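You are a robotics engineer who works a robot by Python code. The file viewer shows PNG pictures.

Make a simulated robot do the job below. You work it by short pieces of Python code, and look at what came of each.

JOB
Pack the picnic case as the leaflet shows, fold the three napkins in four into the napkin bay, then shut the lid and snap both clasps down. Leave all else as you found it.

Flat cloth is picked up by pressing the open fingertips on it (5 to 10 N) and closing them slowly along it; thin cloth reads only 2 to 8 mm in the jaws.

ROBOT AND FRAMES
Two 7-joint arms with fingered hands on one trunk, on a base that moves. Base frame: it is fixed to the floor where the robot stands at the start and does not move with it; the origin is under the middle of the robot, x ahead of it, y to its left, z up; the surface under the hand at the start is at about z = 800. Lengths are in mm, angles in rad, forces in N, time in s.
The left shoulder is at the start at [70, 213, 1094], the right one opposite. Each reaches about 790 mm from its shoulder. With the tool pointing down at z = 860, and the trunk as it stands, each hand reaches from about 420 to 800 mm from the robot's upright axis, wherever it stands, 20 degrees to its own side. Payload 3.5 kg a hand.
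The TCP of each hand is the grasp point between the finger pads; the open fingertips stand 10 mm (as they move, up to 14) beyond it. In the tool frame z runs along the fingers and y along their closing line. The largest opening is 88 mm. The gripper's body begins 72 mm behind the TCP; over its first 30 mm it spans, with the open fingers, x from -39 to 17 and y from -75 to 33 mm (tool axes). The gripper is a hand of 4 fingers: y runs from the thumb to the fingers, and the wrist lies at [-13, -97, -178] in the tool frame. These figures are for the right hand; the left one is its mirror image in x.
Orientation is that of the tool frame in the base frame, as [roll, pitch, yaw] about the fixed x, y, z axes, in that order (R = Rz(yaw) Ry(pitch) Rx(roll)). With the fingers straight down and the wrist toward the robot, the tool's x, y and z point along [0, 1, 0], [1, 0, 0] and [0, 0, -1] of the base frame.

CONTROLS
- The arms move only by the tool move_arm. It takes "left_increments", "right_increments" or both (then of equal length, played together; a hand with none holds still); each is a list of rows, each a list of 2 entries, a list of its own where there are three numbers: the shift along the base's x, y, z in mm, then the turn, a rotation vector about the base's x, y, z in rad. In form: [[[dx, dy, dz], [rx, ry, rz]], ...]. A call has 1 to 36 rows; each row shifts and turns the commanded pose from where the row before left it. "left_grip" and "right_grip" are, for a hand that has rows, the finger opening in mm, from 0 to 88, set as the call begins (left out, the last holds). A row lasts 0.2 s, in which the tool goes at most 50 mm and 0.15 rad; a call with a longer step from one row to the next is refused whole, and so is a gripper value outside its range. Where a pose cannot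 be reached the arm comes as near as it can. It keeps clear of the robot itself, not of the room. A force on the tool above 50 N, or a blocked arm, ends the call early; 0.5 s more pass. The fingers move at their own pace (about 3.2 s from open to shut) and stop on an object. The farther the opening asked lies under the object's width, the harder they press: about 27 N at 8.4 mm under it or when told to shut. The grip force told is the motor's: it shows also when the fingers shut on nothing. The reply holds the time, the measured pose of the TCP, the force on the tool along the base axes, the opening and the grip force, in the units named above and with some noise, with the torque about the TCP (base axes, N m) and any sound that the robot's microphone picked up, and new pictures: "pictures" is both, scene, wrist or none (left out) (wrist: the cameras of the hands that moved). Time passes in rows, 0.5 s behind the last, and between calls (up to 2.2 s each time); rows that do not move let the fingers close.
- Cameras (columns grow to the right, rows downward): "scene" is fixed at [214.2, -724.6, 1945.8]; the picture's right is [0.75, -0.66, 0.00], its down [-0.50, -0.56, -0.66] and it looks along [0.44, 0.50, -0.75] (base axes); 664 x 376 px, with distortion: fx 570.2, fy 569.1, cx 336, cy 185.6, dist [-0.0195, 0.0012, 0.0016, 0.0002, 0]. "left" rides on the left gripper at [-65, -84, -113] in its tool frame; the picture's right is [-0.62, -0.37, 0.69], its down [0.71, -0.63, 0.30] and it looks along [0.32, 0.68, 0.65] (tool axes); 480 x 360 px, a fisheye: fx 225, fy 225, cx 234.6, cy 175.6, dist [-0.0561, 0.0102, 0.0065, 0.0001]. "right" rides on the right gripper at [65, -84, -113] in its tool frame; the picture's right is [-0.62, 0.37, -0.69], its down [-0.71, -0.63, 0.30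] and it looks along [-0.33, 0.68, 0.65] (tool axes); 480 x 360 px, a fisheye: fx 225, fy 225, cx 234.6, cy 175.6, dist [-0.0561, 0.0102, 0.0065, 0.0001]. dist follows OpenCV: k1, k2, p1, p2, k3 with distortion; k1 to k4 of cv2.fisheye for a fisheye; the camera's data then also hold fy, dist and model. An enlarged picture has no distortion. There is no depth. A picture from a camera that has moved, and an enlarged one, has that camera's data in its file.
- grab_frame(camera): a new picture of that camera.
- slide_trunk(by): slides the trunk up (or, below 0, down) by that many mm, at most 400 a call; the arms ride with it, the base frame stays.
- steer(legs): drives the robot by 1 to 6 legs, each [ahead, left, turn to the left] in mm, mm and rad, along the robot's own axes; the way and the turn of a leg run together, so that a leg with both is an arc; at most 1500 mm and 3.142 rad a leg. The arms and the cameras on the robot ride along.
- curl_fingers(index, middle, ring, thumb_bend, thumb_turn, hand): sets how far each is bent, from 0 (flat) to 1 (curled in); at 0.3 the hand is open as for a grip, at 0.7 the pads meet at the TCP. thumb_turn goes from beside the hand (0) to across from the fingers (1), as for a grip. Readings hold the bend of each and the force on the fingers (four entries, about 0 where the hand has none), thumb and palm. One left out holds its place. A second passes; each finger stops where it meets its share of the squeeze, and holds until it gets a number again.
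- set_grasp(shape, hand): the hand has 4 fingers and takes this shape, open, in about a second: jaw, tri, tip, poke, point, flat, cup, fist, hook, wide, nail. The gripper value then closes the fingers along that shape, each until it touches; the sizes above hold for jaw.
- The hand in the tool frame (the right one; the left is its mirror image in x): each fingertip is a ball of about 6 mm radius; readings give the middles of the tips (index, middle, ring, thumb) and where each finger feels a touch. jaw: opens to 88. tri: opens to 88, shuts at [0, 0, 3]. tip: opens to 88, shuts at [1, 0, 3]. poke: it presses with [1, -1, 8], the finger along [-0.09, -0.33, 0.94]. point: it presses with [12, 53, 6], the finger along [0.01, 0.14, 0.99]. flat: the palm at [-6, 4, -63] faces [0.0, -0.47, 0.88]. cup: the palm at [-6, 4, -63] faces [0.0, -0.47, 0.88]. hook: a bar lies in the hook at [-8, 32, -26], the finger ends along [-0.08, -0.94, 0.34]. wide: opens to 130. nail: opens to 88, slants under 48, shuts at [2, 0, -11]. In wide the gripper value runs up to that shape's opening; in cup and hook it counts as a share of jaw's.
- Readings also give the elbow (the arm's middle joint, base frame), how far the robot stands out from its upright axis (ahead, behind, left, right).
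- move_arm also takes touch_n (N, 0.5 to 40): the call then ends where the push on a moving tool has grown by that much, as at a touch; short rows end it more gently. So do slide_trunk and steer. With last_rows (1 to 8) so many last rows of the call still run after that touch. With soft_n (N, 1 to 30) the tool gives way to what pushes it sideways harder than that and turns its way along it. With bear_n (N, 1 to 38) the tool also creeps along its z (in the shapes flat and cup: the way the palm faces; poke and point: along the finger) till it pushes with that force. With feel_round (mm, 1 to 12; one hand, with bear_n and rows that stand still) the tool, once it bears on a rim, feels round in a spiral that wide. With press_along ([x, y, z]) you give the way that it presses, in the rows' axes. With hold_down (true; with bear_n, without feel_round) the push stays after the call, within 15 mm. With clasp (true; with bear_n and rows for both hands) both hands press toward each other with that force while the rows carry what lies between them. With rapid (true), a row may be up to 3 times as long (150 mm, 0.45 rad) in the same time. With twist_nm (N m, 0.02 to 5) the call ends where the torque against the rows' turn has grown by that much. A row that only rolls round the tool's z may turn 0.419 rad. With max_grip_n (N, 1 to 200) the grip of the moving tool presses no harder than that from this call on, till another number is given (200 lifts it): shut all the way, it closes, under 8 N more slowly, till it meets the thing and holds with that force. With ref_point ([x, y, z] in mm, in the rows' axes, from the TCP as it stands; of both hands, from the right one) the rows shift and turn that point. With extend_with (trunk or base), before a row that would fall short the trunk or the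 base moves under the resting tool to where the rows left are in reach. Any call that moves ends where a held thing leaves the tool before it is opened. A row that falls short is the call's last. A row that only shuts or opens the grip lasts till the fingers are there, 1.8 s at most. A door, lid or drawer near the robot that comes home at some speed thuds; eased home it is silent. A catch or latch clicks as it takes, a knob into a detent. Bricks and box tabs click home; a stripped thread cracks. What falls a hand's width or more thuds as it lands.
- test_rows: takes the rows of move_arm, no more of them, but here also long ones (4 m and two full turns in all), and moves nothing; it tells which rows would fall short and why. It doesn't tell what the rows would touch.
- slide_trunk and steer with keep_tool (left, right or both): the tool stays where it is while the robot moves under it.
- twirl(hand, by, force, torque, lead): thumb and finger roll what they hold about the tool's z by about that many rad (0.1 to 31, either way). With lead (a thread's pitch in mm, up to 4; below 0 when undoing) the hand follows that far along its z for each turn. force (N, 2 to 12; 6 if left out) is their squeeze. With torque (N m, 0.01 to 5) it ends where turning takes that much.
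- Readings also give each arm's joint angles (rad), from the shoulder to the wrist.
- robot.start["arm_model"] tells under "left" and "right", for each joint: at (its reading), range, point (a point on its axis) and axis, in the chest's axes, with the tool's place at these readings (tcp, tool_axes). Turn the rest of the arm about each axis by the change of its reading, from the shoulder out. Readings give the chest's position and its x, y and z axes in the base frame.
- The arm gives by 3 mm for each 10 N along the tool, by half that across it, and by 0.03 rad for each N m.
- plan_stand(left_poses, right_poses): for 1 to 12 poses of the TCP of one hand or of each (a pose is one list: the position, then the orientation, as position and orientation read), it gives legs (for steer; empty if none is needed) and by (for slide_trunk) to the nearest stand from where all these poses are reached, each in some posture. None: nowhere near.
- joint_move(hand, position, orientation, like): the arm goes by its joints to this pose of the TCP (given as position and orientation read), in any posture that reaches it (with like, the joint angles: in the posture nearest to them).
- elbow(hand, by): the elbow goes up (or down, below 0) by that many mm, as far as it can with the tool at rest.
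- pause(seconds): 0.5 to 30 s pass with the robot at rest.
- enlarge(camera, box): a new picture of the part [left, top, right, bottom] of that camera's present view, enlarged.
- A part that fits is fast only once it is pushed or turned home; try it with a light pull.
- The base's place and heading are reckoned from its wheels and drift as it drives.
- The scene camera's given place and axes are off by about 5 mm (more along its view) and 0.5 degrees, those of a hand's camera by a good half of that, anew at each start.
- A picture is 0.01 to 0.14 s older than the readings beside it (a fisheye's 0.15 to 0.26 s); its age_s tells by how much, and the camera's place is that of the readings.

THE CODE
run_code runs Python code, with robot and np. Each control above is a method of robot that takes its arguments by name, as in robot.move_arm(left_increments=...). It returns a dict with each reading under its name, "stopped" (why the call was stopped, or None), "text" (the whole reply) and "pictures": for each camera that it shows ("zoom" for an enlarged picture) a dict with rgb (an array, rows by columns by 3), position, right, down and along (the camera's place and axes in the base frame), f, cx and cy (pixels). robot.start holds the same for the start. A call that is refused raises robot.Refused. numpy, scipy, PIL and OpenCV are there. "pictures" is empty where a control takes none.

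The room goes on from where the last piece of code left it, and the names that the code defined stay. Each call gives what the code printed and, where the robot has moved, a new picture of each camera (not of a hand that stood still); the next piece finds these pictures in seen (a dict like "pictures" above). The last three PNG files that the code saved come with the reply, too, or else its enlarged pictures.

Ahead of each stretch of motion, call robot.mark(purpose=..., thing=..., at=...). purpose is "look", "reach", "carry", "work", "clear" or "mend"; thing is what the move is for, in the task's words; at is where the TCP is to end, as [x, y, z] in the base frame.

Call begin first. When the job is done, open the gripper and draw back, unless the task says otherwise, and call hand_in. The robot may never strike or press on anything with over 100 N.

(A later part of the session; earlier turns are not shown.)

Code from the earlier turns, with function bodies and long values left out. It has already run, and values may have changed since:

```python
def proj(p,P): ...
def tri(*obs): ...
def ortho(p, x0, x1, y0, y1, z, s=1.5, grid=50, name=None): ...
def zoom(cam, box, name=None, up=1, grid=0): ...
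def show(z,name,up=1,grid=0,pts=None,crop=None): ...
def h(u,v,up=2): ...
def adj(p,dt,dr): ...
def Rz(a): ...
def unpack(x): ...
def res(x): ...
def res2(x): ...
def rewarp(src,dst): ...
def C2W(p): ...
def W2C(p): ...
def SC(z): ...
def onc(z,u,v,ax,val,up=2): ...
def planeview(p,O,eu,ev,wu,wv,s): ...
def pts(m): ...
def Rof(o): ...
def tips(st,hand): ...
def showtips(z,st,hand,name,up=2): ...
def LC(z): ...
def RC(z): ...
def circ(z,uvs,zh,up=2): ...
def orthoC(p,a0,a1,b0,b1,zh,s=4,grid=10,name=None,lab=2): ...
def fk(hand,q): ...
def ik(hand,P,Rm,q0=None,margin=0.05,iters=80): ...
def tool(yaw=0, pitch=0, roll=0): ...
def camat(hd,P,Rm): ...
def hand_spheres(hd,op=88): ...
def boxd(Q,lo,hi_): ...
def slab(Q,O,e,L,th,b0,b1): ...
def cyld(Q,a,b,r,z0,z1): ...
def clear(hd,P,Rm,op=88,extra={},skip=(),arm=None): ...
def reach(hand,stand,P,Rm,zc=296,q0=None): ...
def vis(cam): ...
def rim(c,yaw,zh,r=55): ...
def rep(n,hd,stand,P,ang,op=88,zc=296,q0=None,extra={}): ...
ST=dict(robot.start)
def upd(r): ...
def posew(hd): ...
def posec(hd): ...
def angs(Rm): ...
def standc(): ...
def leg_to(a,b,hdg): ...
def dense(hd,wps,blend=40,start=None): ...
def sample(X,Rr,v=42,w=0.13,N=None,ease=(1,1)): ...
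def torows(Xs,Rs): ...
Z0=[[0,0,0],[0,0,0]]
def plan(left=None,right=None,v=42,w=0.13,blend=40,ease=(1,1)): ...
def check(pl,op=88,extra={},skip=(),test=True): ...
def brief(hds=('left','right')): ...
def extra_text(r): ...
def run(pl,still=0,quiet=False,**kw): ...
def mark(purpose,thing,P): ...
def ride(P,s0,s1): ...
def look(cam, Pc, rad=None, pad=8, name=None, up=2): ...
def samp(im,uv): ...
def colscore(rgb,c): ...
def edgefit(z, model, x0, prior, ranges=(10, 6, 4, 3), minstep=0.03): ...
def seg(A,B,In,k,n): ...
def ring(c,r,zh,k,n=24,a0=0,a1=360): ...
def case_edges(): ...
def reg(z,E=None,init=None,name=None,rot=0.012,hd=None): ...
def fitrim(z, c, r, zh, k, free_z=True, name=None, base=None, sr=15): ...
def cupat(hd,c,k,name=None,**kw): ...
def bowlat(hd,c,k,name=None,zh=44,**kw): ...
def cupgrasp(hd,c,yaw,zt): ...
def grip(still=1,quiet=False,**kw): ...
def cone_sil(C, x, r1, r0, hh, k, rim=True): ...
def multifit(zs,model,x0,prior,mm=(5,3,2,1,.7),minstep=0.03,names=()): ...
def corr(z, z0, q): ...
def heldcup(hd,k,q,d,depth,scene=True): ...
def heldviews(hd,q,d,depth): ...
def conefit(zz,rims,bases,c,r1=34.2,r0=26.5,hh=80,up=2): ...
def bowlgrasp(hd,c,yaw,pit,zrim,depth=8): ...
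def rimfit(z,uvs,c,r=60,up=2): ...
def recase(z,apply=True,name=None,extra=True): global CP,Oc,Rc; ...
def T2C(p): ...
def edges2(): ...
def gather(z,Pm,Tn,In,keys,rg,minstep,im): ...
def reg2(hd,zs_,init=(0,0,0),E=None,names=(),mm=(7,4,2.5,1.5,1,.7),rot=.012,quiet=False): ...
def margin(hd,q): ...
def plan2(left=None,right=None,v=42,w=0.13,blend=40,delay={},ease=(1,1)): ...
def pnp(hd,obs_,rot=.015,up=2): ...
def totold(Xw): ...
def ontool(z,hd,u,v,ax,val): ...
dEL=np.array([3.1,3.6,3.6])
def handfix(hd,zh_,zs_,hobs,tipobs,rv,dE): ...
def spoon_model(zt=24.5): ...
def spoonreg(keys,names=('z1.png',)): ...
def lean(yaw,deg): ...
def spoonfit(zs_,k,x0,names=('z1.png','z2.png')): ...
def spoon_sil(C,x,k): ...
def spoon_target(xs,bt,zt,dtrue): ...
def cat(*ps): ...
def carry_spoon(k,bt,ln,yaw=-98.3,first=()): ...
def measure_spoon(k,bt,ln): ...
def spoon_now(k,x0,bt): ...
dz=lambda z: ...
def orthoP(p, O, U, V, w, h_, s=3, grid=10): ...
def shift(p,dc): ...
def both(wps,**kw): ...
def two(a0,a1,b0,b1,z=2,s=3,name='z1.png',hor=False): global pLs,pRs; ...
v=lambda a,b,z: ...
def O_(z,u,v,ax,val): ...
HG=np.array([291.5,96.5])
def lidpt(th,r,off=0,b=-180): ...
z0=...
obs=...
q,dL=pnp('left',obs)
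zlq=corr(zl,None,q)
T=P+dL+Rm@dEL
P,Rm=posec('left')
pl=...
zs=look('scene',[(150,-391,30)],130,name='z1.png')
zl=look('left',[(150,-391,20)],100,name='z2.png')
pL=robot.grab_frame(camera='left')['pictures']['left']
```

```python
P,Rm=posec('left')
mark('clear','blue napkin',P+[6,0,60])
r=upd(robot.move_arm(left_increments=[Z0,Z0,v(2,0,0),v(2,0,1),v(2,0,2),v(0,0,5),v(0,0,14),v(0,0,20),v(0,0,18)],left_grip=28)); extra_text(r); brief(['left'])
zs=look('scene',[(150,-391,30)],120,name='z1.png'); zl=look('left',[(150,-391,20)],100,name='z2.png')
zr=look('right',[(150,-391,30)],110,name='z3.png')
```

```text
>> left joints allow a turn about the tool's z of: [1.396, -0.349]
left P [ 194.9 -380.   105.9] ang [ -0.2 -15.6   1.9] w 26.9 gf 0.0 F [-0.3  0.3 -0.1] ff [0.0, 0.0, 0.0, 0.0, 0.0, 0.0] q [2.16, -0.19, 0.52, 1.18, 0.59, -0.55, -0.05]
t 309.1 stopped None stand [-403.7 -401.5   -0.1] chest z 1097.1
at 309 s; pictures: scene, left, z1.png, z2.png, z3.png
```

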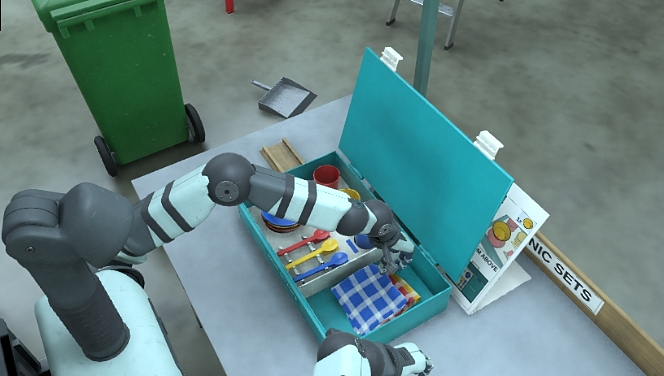

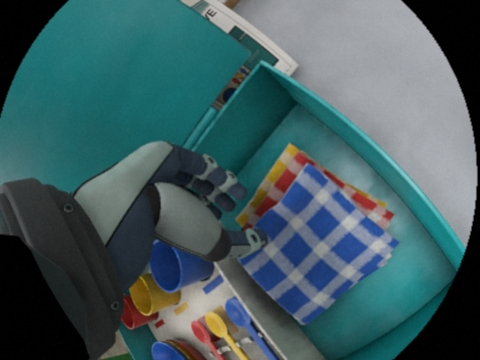

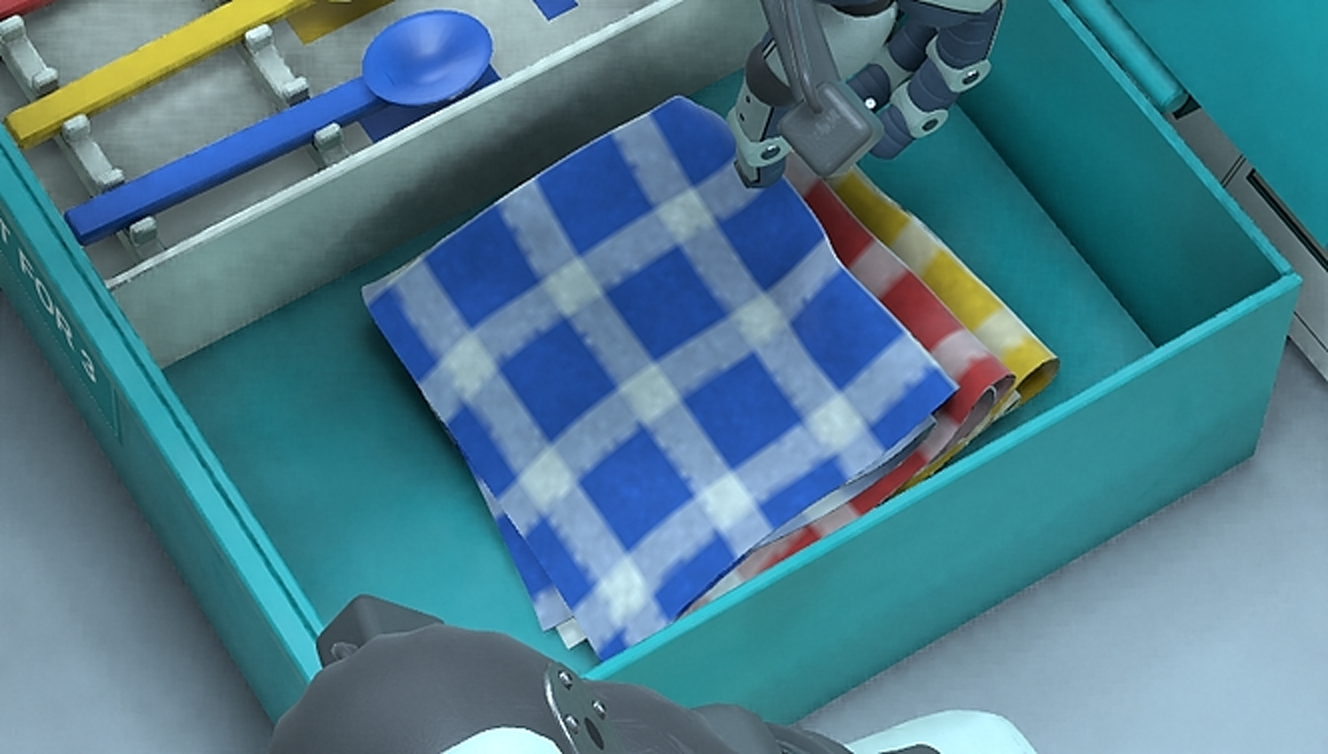

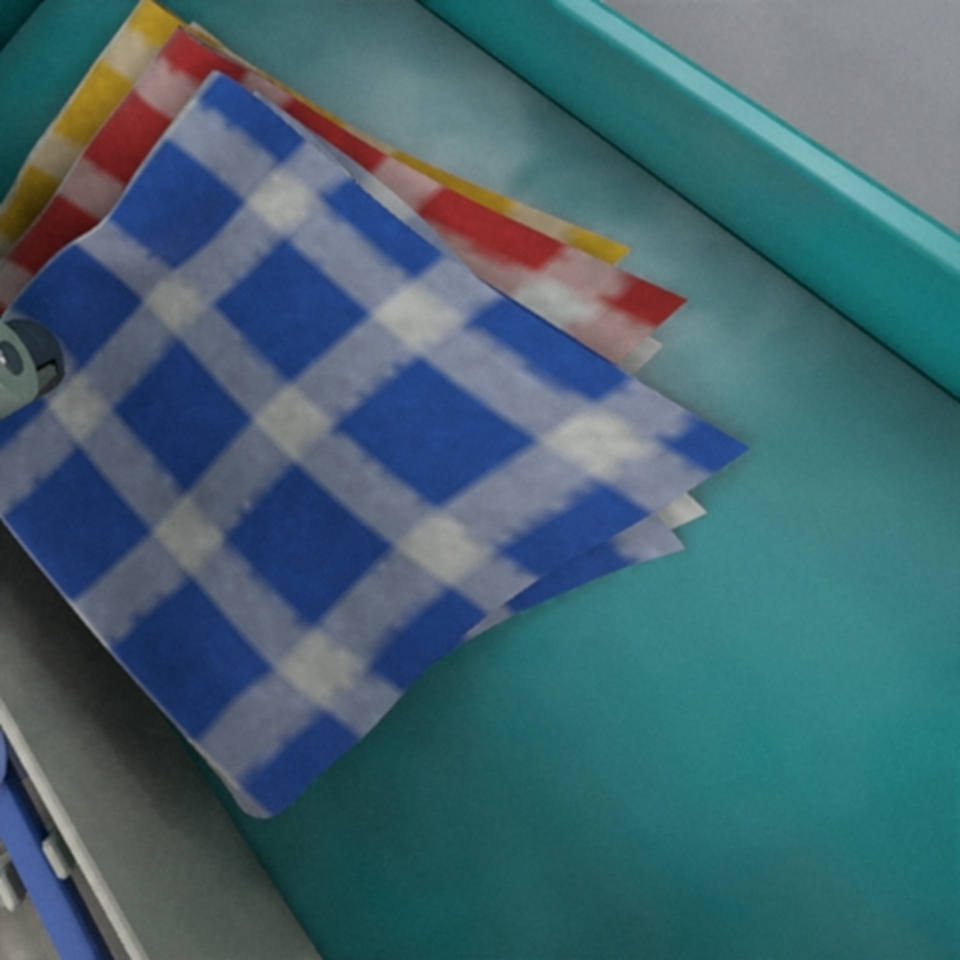

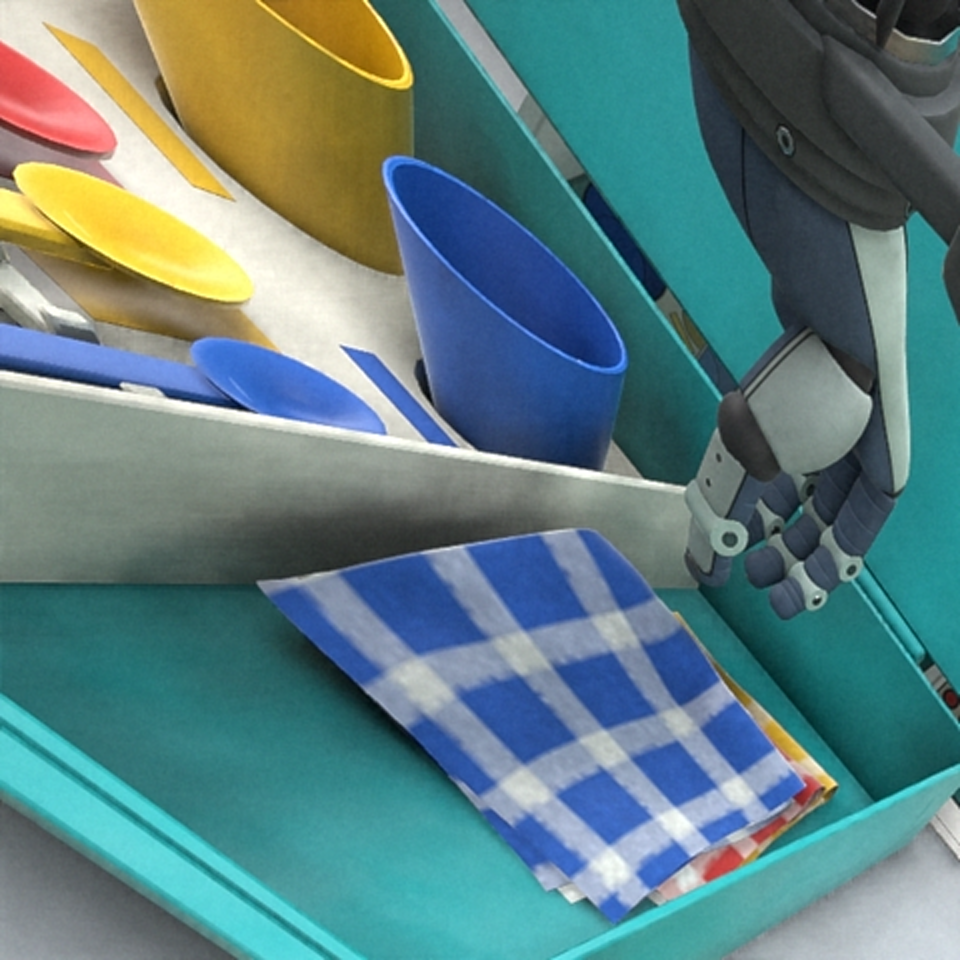

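```python
X,e=tri((zs,*h(678,97)),(shift(zr,(-6,-8,-3)),*h(590,531))); print('blue high corner',W2C(X),e)
P,Rm=posec('left')
tgt=np.array([332,-208,386.])
pl=plan(left=[((198,-345,215),(0,8,0),60),(tgt,(0,38,0))],v=42,w=.13)
check(pl,45)
```

```text
blue high corner [ 182.9 -332.5   68.9] [1.8, 1.8]
left rows 11 ikerr 0 [2.49, 0.2, 0.38, 1.24, 0.28, 0.07, -0.31] {'lid': (19, 4, 11), 'back': (48, 5, 1), 'div': (70, 12, 1), 'rightw': (100, 4, 1)}
every row is in reach
left fingertips at the last pose, as now bent (base frame): [[942.0, -134.0, 1194.0], [944.0, -120.0, 1194.0], [946.0, -106.0, 1197.0], [911.0, -124.0, 1169.0]]
at 309 s; pictures: scene
```

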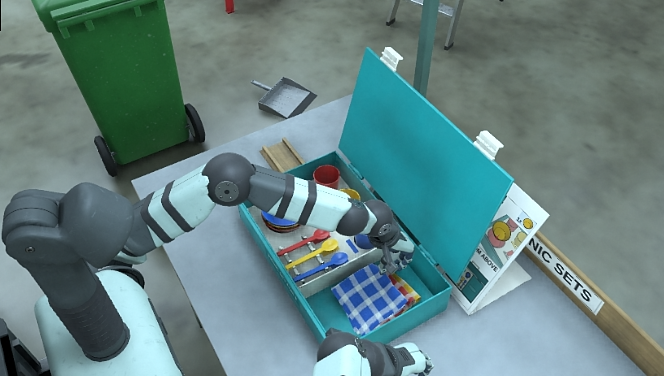

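```python
zlq=shift(zl,(-6,-8,5))
for us,ul in[((363,289),(268,815)),((572,285),(190,535)),((688,212),(80,408)),((650,390),(290,420)),((760,320),(173,302)),((835,425),(280,200)),((957,388),(213,74)),((620,590),(595,442)),((1057,362),(150,0))]:
    X,e=tri((zs,*h(*us)),(zlq,*h(*ul))); print(W2C(X),e)
```

```text
[  81.4 -326.1   37.6] [0.6, 0.6]
[ 132.4 -357.4   43.4] [1.2, 1.2]
[ 165.2 -366.9   68. ] [1.0, 1.0]
[ 138.5 -388.8   25.3] [2.0, 2.0]
[ 176.2 -388.    30.2] [2.4, 2.4]
[ 179.6 -422.7   17.1] [2.4, 2.4]
[ 214.4 -434.2   21.8] [2.3, 2.3]
[ 100.4 -432.    12. ] [2.3, 2.3]
[ 252.  -435.     3.2] [2.8, 2.8]
at 309 s; pictures: none, as the robot has not moved
```

```python
zl=look('left',[(283,-484,95),(283,-299,3),(60,-299,60),(60,-484,3),(283,-299,60)],pad=6,name='z1.png')
zr=look('right',[(286,-487,95),(3,-299,60),(0,-487,95),(283,-299,60),(150,-260,27)],pad=6,name='z2.png')
zs=look('scene',[(170,-345,45)],60,name='z3.png')
```

```text
at 309 s; pictures: z1.png, z2.png, z3.png
```

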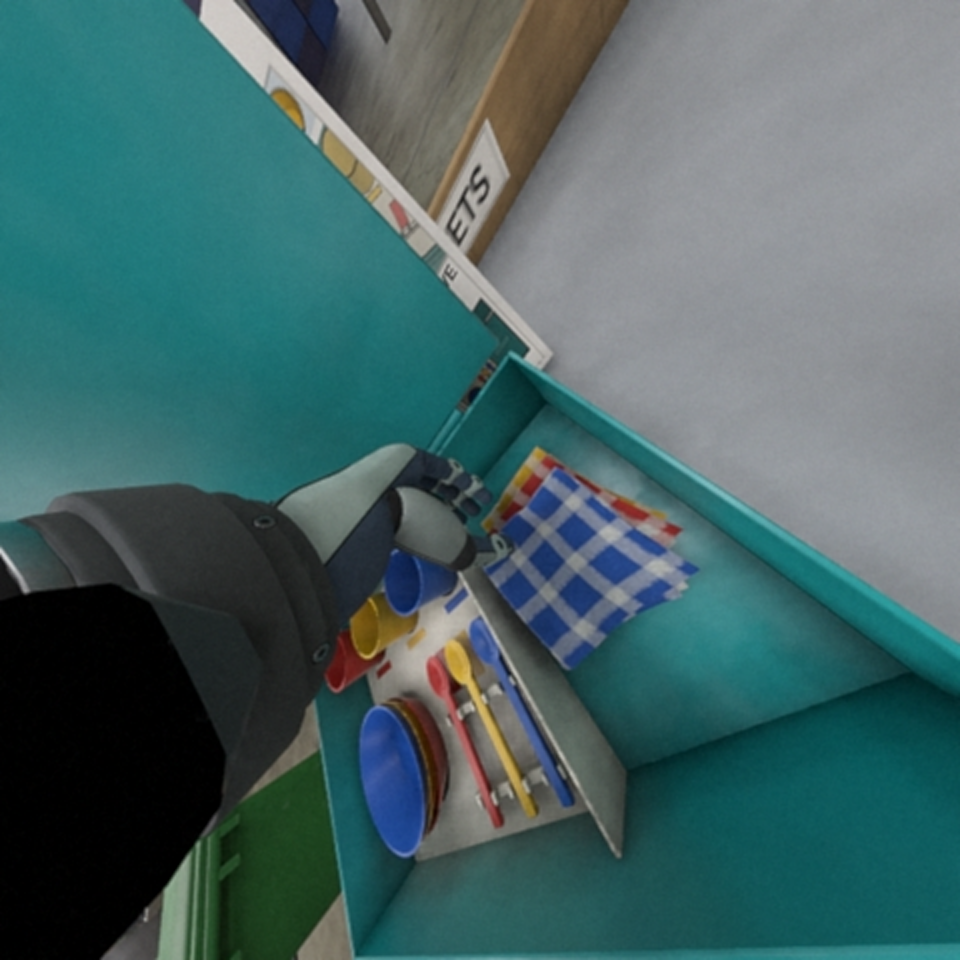

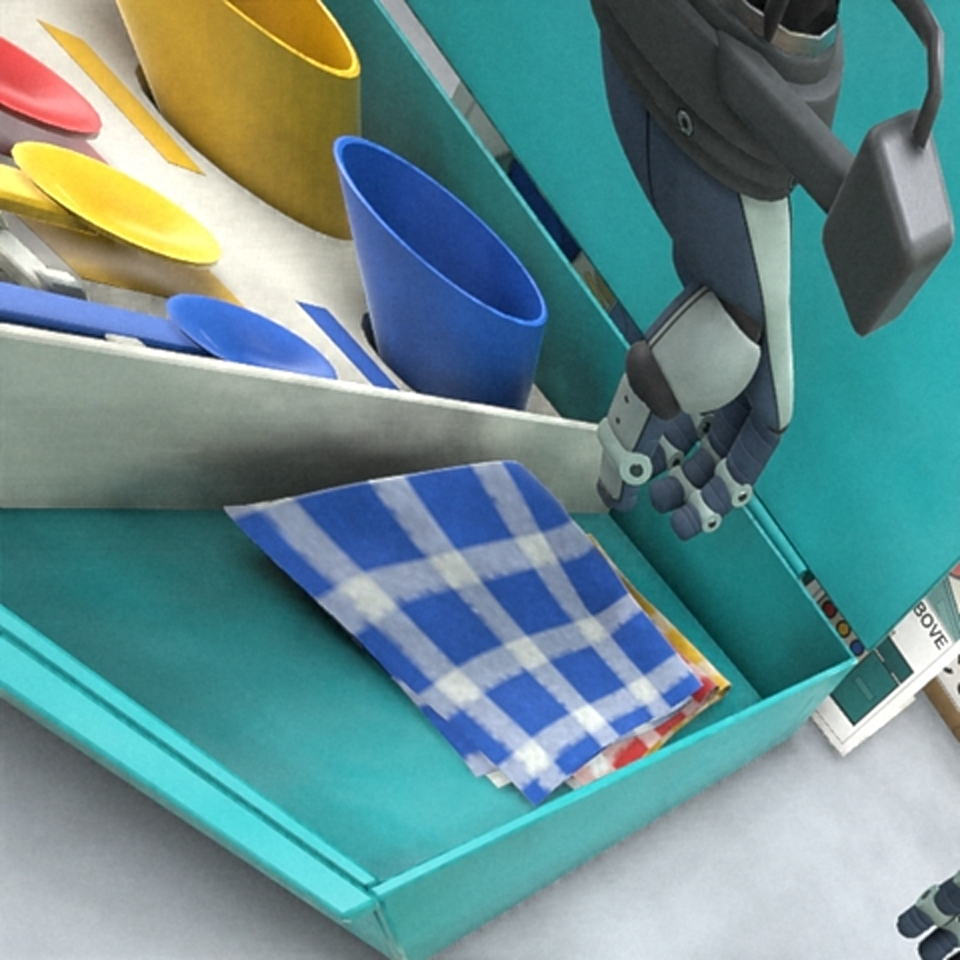

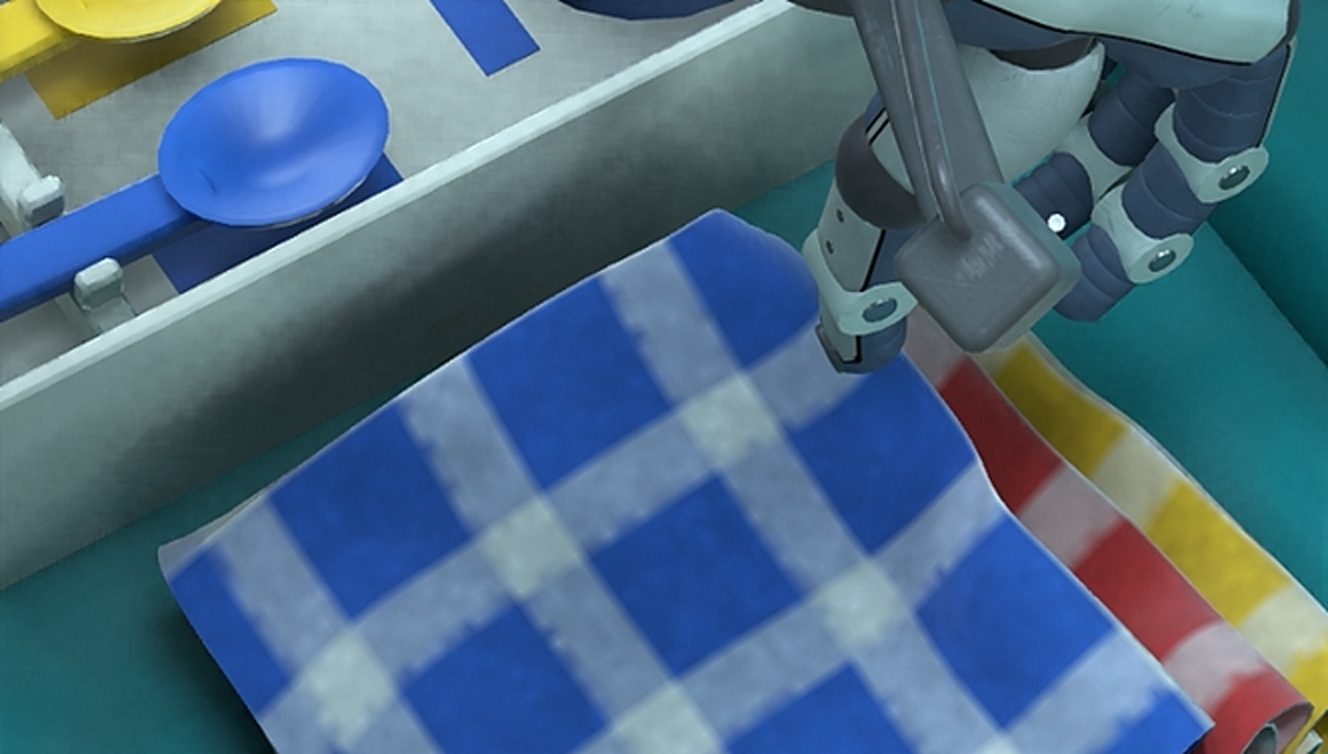

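```python
qL_,dL=pnp('left',[(zl,(283.6,-484,3),(546,404)),(zl,(3,-299,3),(627,770)),(zl,(3,-299,60),(620,856)),(zl,(3,-484,3),(912,673)),(zl,(3,-3,27),(416,860)),(zl,(283.6,-484,95),(511,357))])
qR_,dR=pnp('right',[(zr,(286.6,-487,95),(857,661)),(zr,(0,-487,95),(380,898)),(zr,(283.6,-299,3),(609,513)),(zr,(182.5,-222,27),(299,302)),(zr,(193.5,-222,27),(323,306)),(zr,(182.5,-171,27),(171,163)),(zr,(193.5,-171,27),(204,175)),(zr,(182.5,-126.8,27),(42,22))])
zlq=corr(zl,None,qL_); zrq=corr(zr,None,qR_)
for ul,ur in[((567,669),(226,508)),((545,597),(456,570)),((514,564),(535,550)),((574,569),(530,652)),((541,535),(594,629)),((570,503),(644,692)),((556,469),(704,683)),((657,573),(533,757)),((585,633),(372,600))]:
    X,e=tri((zrq,*h(*ur)),(zlq,*h(*ul))); print(W2C(X),e)
X,e=tri((zrq,*h(517,461)),(zs,*h(717,210))); print('corner',W2C(X),e)
```

```text
left true-told [ -2.7 -10.8   7.6] rot [-0.78, -0.04, 0.44] res [3.4 1.1 0.4 0.5 0.3 0.3]
right true-told [-5.4 -6.9 -2.3] rot [-0.4, 0.69, -0.12] res [0.3 0.1 0.4 0.4 1.4 0.3 1.1 0.6]
[  82.6 -323.    31.4] [0.8, 0.8]
[ 135.2 -351.1   34.1] [2.1, 2.1]
[ 172.7 -351.3   44.3] [2.9, 2.9]
[ 138.7 -386.8   23.4] [3.0, 3.0]
[ 178.7 -385.    27.8] [2.9, 2.9]
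[ 183.8 -422.6   15.8] [0.7, 0.7]
[ 211.3 -438.7   35.1] [0.4, 0.4]
[ 100.9 -432.2   13.2] [1.5, 1.5]
[  96.7 -357.7   28.9] [1.1, 1.1]
corner [ 184.4 -331.5   66.7] [1.3, 1.3]
at 309 s; pictures: none, as the robot has not moved
```

```python
pl=plan(left=[((172,-341,88),(0,-3,0),14),((170,-340,52),(0,0,0))],v=18,w=.1)
check(pl,28,test=False)
mark('work','blue napkin',(170,-340,36))
r=run(pl,quiet=True)
r=run(plan(left=[((170,-340,30),)],v=5),touch_n=3)
zs=look('scene',[(150,-371,35)],100,name='z1.png'); zr=look('right',[(150,-371,35)],100,name='z2.png')
```

```text
left rows 6 ikerr 0 [2.18, -0.04, 0.52, 1.65, 0.53, 0.1, 0.08] {'div': (11, 12, 5), 'table': (43, 0, 6), 'back': (47, 13, 1), 'lid': (58, 14, 1)}
>> left joints allow a turn about the tool's z of: [2.269, -0.873]
>> left joints allow a turn about the tool's z of: [2.269, -1.047]
left P [ 170.1 -340.8   31. ] ang [-0.1 -0.4  0.1] w 26.4 gf 0.0 F [-0.4  0.3  1. ] ff [0.1, 0.0, 0.0, 0.0, 0.0, 0.0] q [2.13, -0.04, 0.52, 1.65, 0.53, 0.15, 0.08]
t 312.3 stopped None stand [-403.7 -401.5   -0.1] chest z 1096.6
at 312 s; pictures: scene, left, z1.png, z2.png
```

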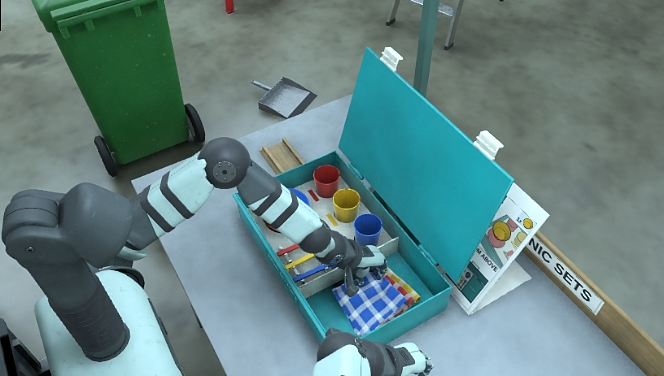

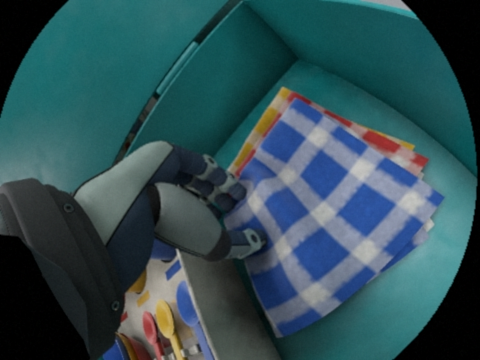

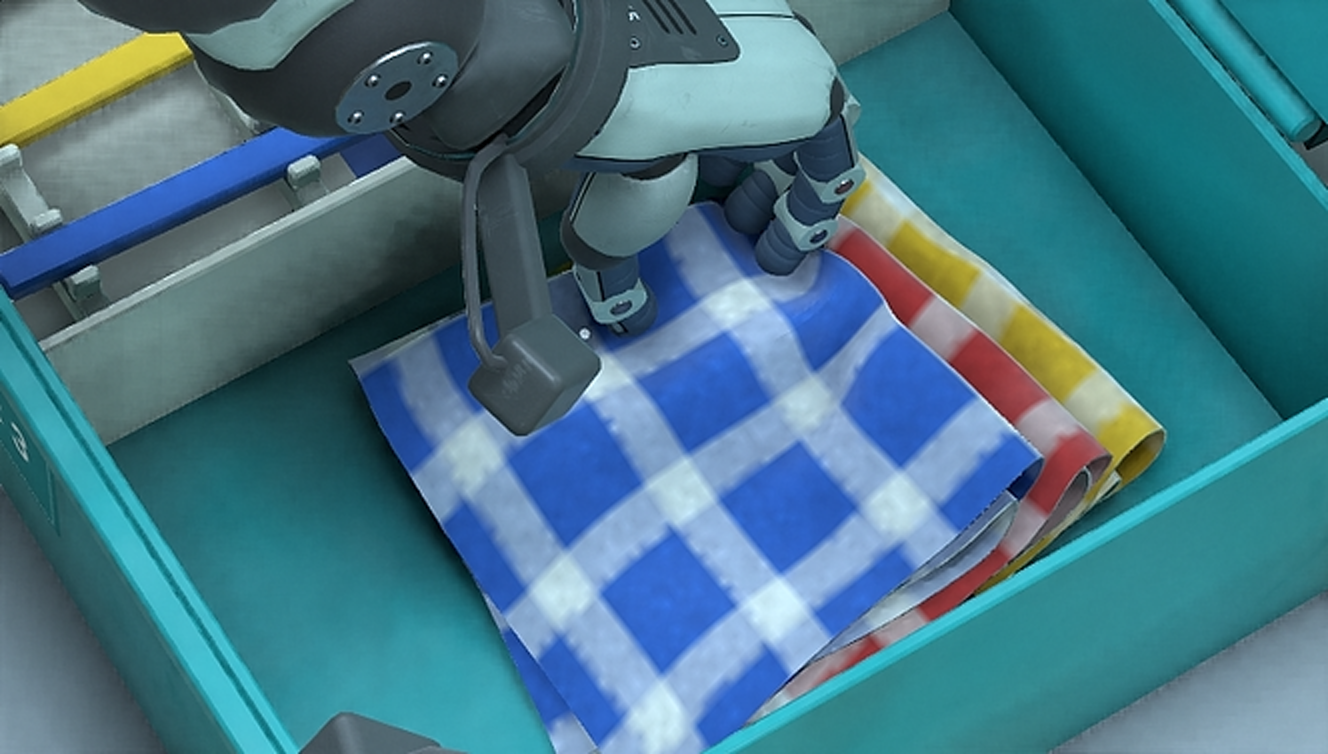

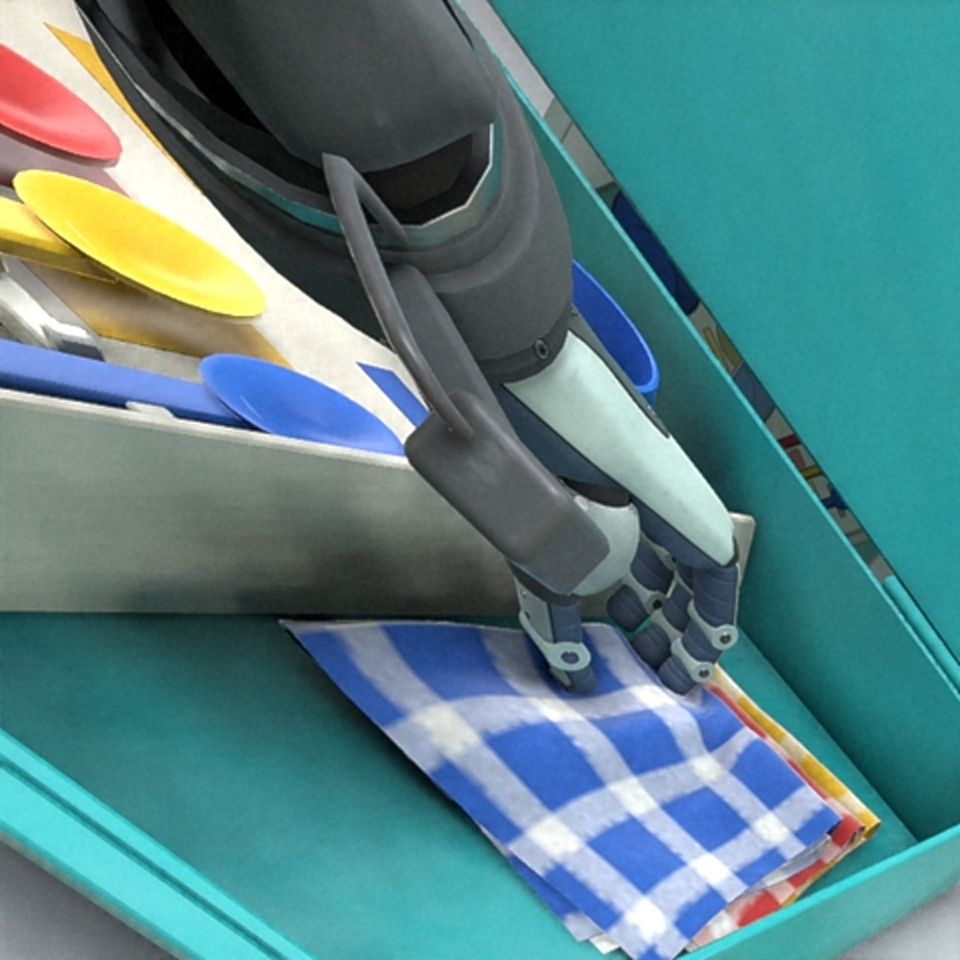

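```python
P,Rm=posec('left')
tgt=np.array([332,-208,386.])
pl=plan(left=[(P+[0,0,95],(0,2,0),35),((205,-310,235),(0,16,0),60),(tgt,(0,38,0))],v=42,w=.13)
check(pl,45)
mark('reach','lid',tgt)
r=run(pl,left_grip=45)
zs=look('scene',[(150,-371,35)],110,name='z1.png'); zr=look('right',[(150,-371,35)],100,name='z2.png')
P,Rm=posec('left')
zs2=look('scene',[P+[20,0,0]],60,name='z3.png')
```

```text
left rows 12 ikerr 0 [2.48, 0.22, 0.41, 1.24, 0.3, 0.07, -0.34] {'div': (12, 12, 1), 'lid': (19, 4, 12), 'table': (44, 0, 1), 'back': (63, 14, 1)}
every row is in reach
left fingertips at the last pose, as now bent (base frame): [[942.0, -134.0, 1194.0], [944.0, -121.0, 1194.0], [946.0, -107.0, 1197.0], [912.0, -124.0, 1169.0]]
>> left joints allow a turn about the tool's z of: [1.222, -1.047]
left P [ 331.8 -207.1  385.5] ang [-0.1 38.  -0. ] w 45.1 gf 0.1 F [-1.1 -0.7 -0.9] ff [0.1, 0.0, 0.0, 0.0, 0.1, 0.0] q [2.51, 0.22, 0.39, 1.28, 0.28, 0.08, -0.32]
t 315.2 stopped None stand [-403.7 -401.5   -0.1] chest z 1096.5
at 315 s; pictures: scene, left, z1.png, z2.png, z3.png
```

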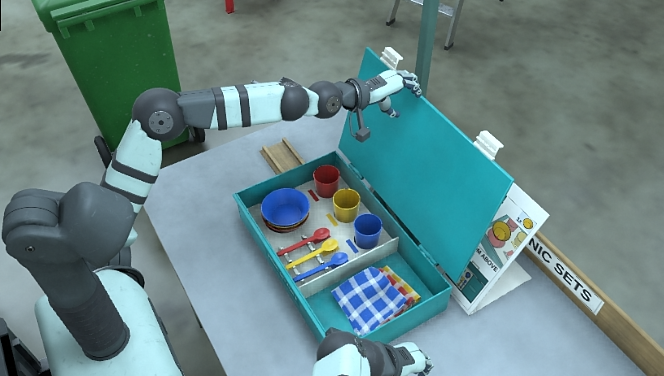

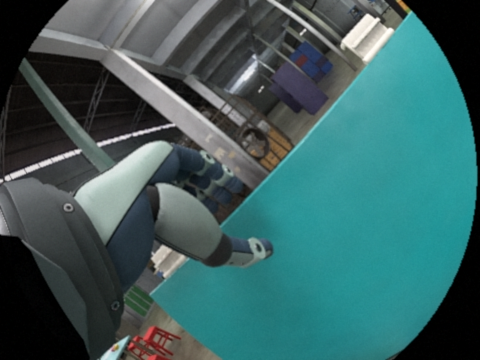

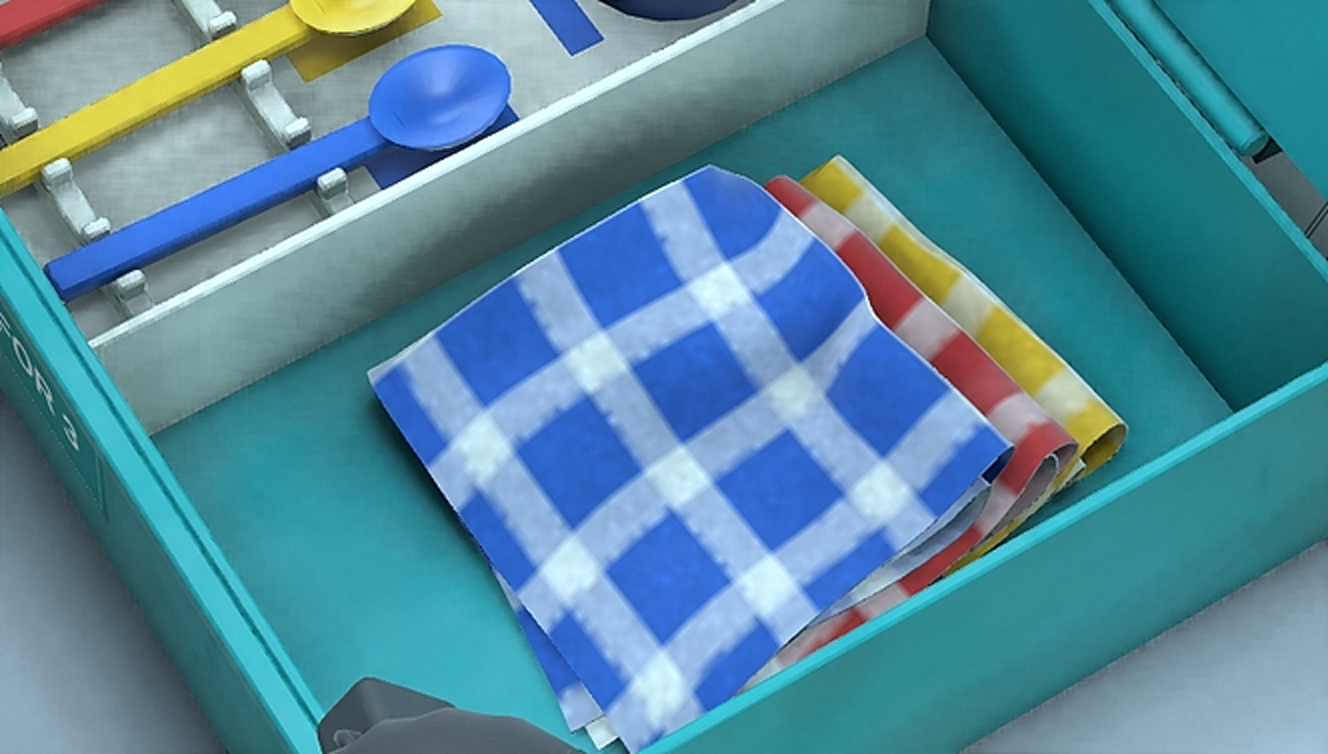

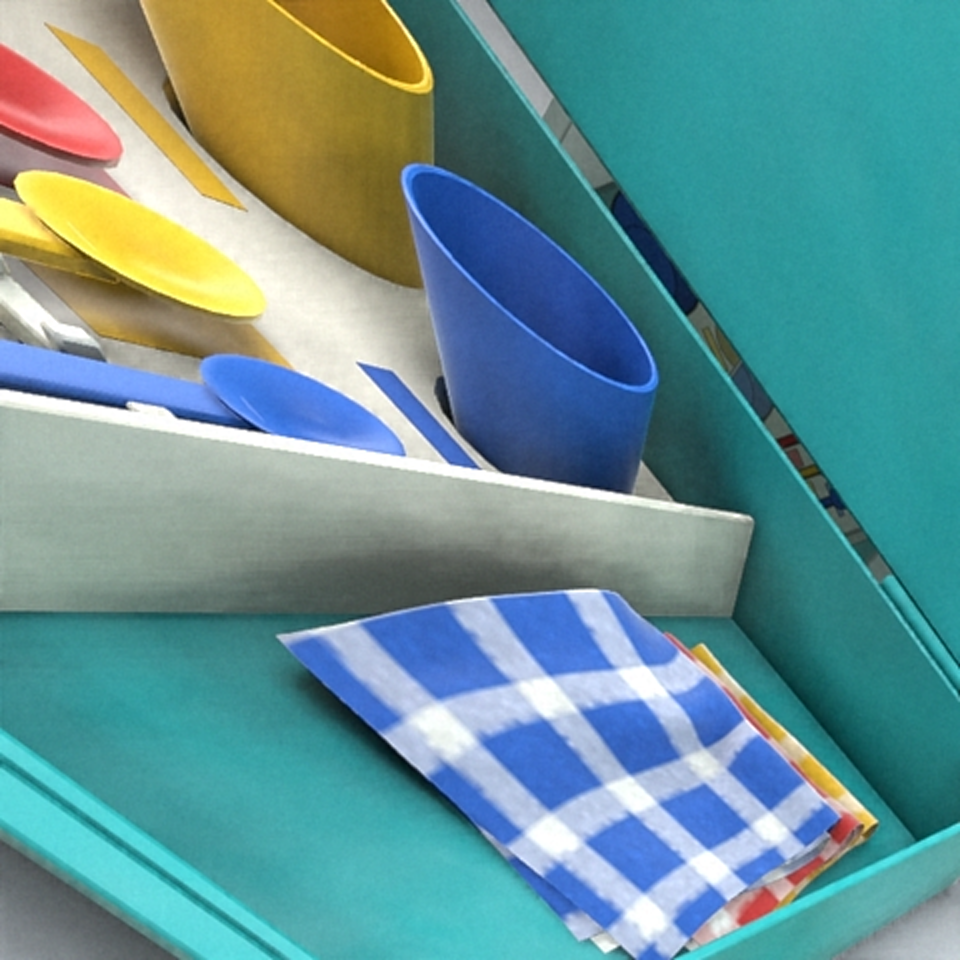

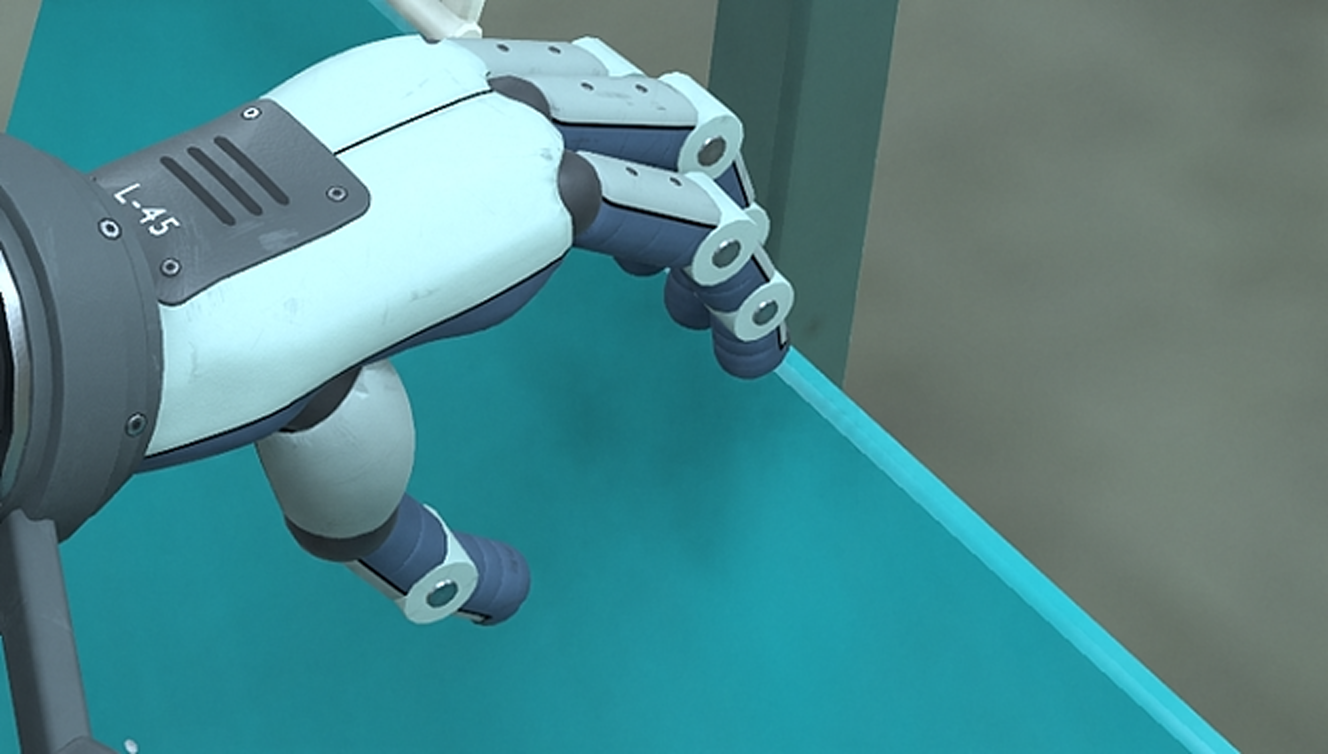

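```python
zA=look('left',[(376,-378,386),(376,-490,383),(385,-405,425)],pad=8,name='z1.png')
zB=look('left',[(376,-110,386),(372,5,383),(385,-85,425),(372,-170,383)],pad=8,name='z2.png')
tp=W2C(tips(ST,'left')); print(tp)
show(zs2,'z3.png',2,pts=C2W(np.vstack([tp,tp+[-2,-7,3]])))
```

```text
[[ 355.5 -211.6  400.9]
 [ 356.2 -197.7  401.2]
 [ 354.2 -184.3  402.3]
 [ 310.9 -207.3  365.4]]
at 315 s; pictures: z1.png, z2.png, z3.png
```

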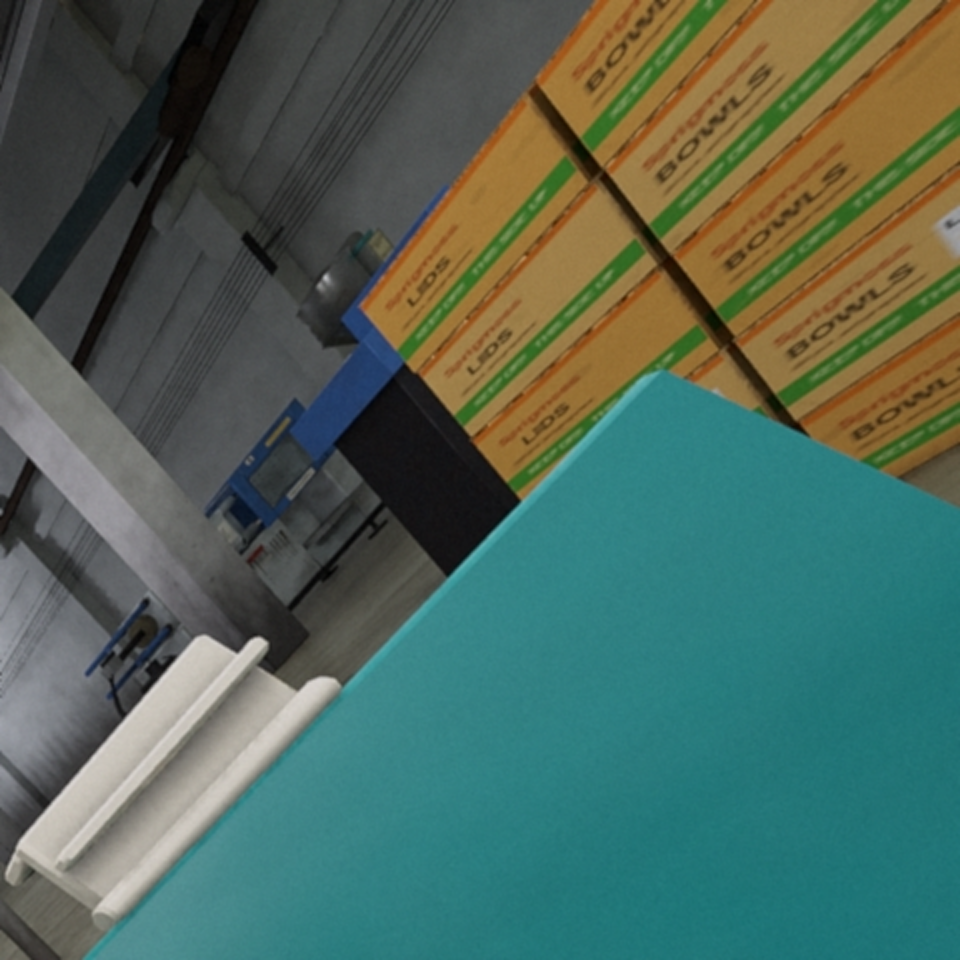

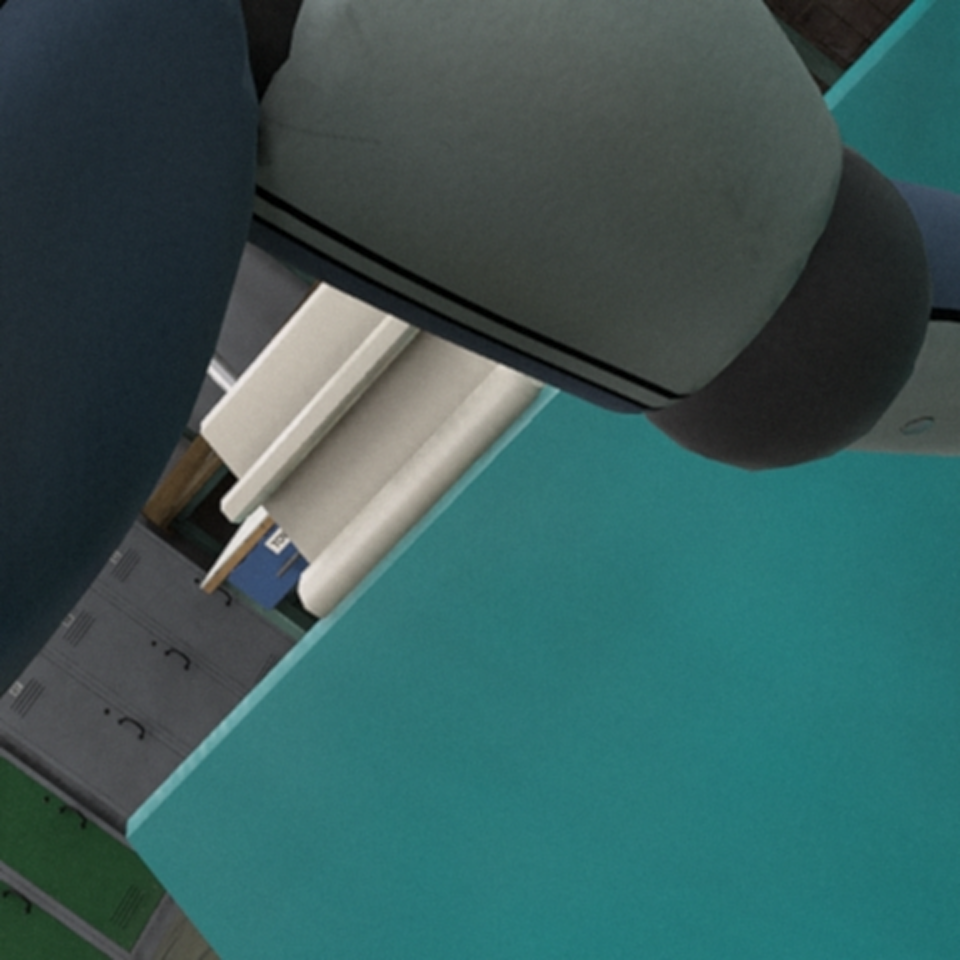

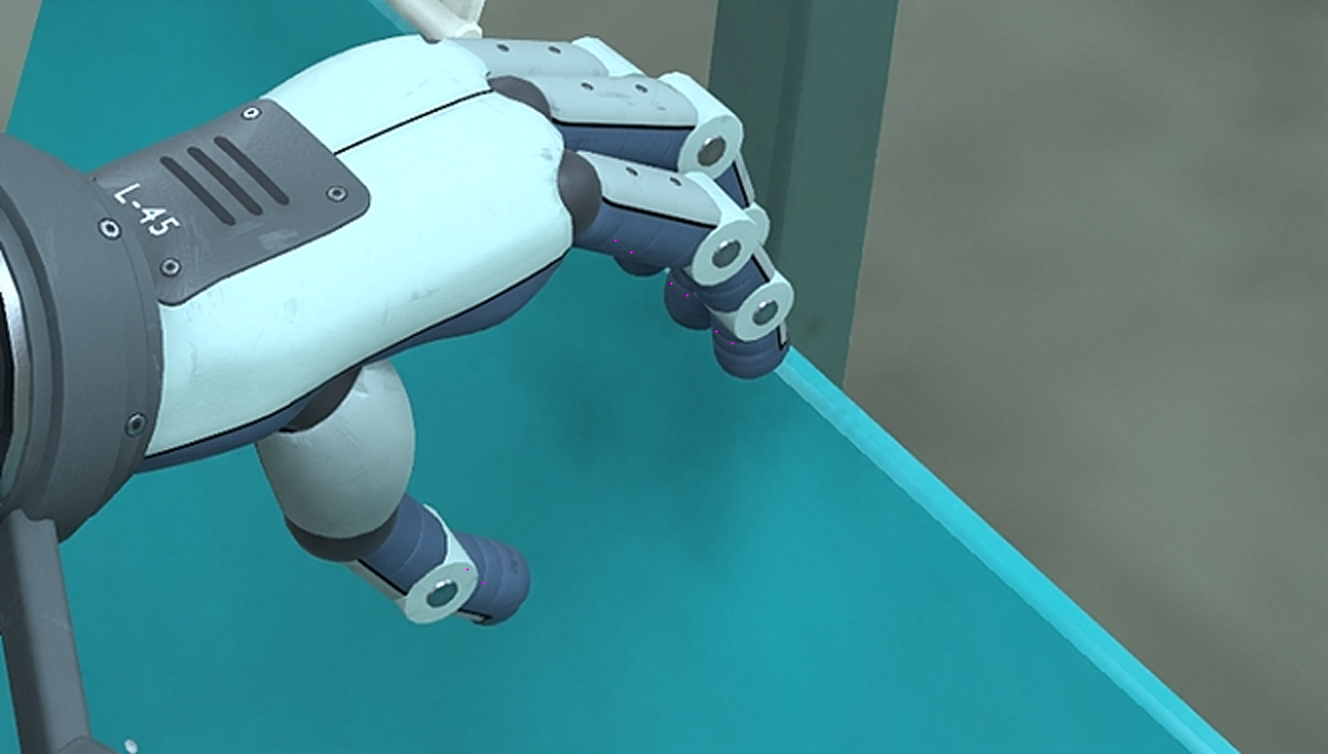

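```python
zSA=look('scene',[(385,-395,400)],42,name='z1.png')
qL_,dL=pnp('left',[(zA,(373.8,-487,381),(661,370)),(zB,(371.4,0,385.3),(126,833)),(zA,(375.2,-378.7,388),(102,920)),(zB,(375.5,-56.2,388),(311,597))],rot=.008)
print('true TCP',P+dL+Rm@dEL, dL+Rm@dEL)
zAq=corr(zA,None,qL_)
for nm,us,ul in[('barrel L end',(505,420),(102,920)),('barrel R end',(800,682),(330,686)),('flap top inner L',(603,243),(17,850)),('flap top inner R',(880,490),(203,636)),('rib tip L',(537,330),(62,864)),('rib tip R',(808,572),(262,642)),('tab end L',(692,226),(9,880))]:
    X,e=tri((zSA,*h(*us)),(zAq,*h(*ul))); X=W2C(X); t=np.radians(105.4); d=X[[0,2]]-HG; print(nm,X,e,'r,off',np.round([d@[-np.cos(t),np.sin(t)],d@[np.sin(t),np.cos(t)]],1))
```

```text
left true-told [ -5.6 -14.5   1.4] rot [-0.31, -0.02, 0.45] res [0.4 0.1 1.5 0.3]
true TCP [ 331.3 -218.6  386.3] [ -0.6 -11.5   0.8]
barrel L end [ 375.2 -378.3  386.8] [0.4, 0.4] r,off [302.2   3.6]
barrel R end [ 375.8 -431.6  386. ] [0.9, 0.9] r,off [301.5   4.4]
flap top inner L [ 383.4 -379.9  412.8] [0.9, 0.9] r,off [329.4   4.6]
flap top inner R [ 383.8 -429.   412.1] [0.6, 0.6] r,off [328.8   5.2]
rib tip L [ 375.1 -380.1  403.1] [0.7, 0.7] r,off [317.8  -0.8]
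rib tip R [ 375.5 -428.7  402.6] [0.6, 0.6] r,off [317.4  -0.3]
tab end L [ 397.8 -380.7  408.6] [1.5, 1.5] r,off [329.2  19.6]
at 315 s; pictures: z1.png
```

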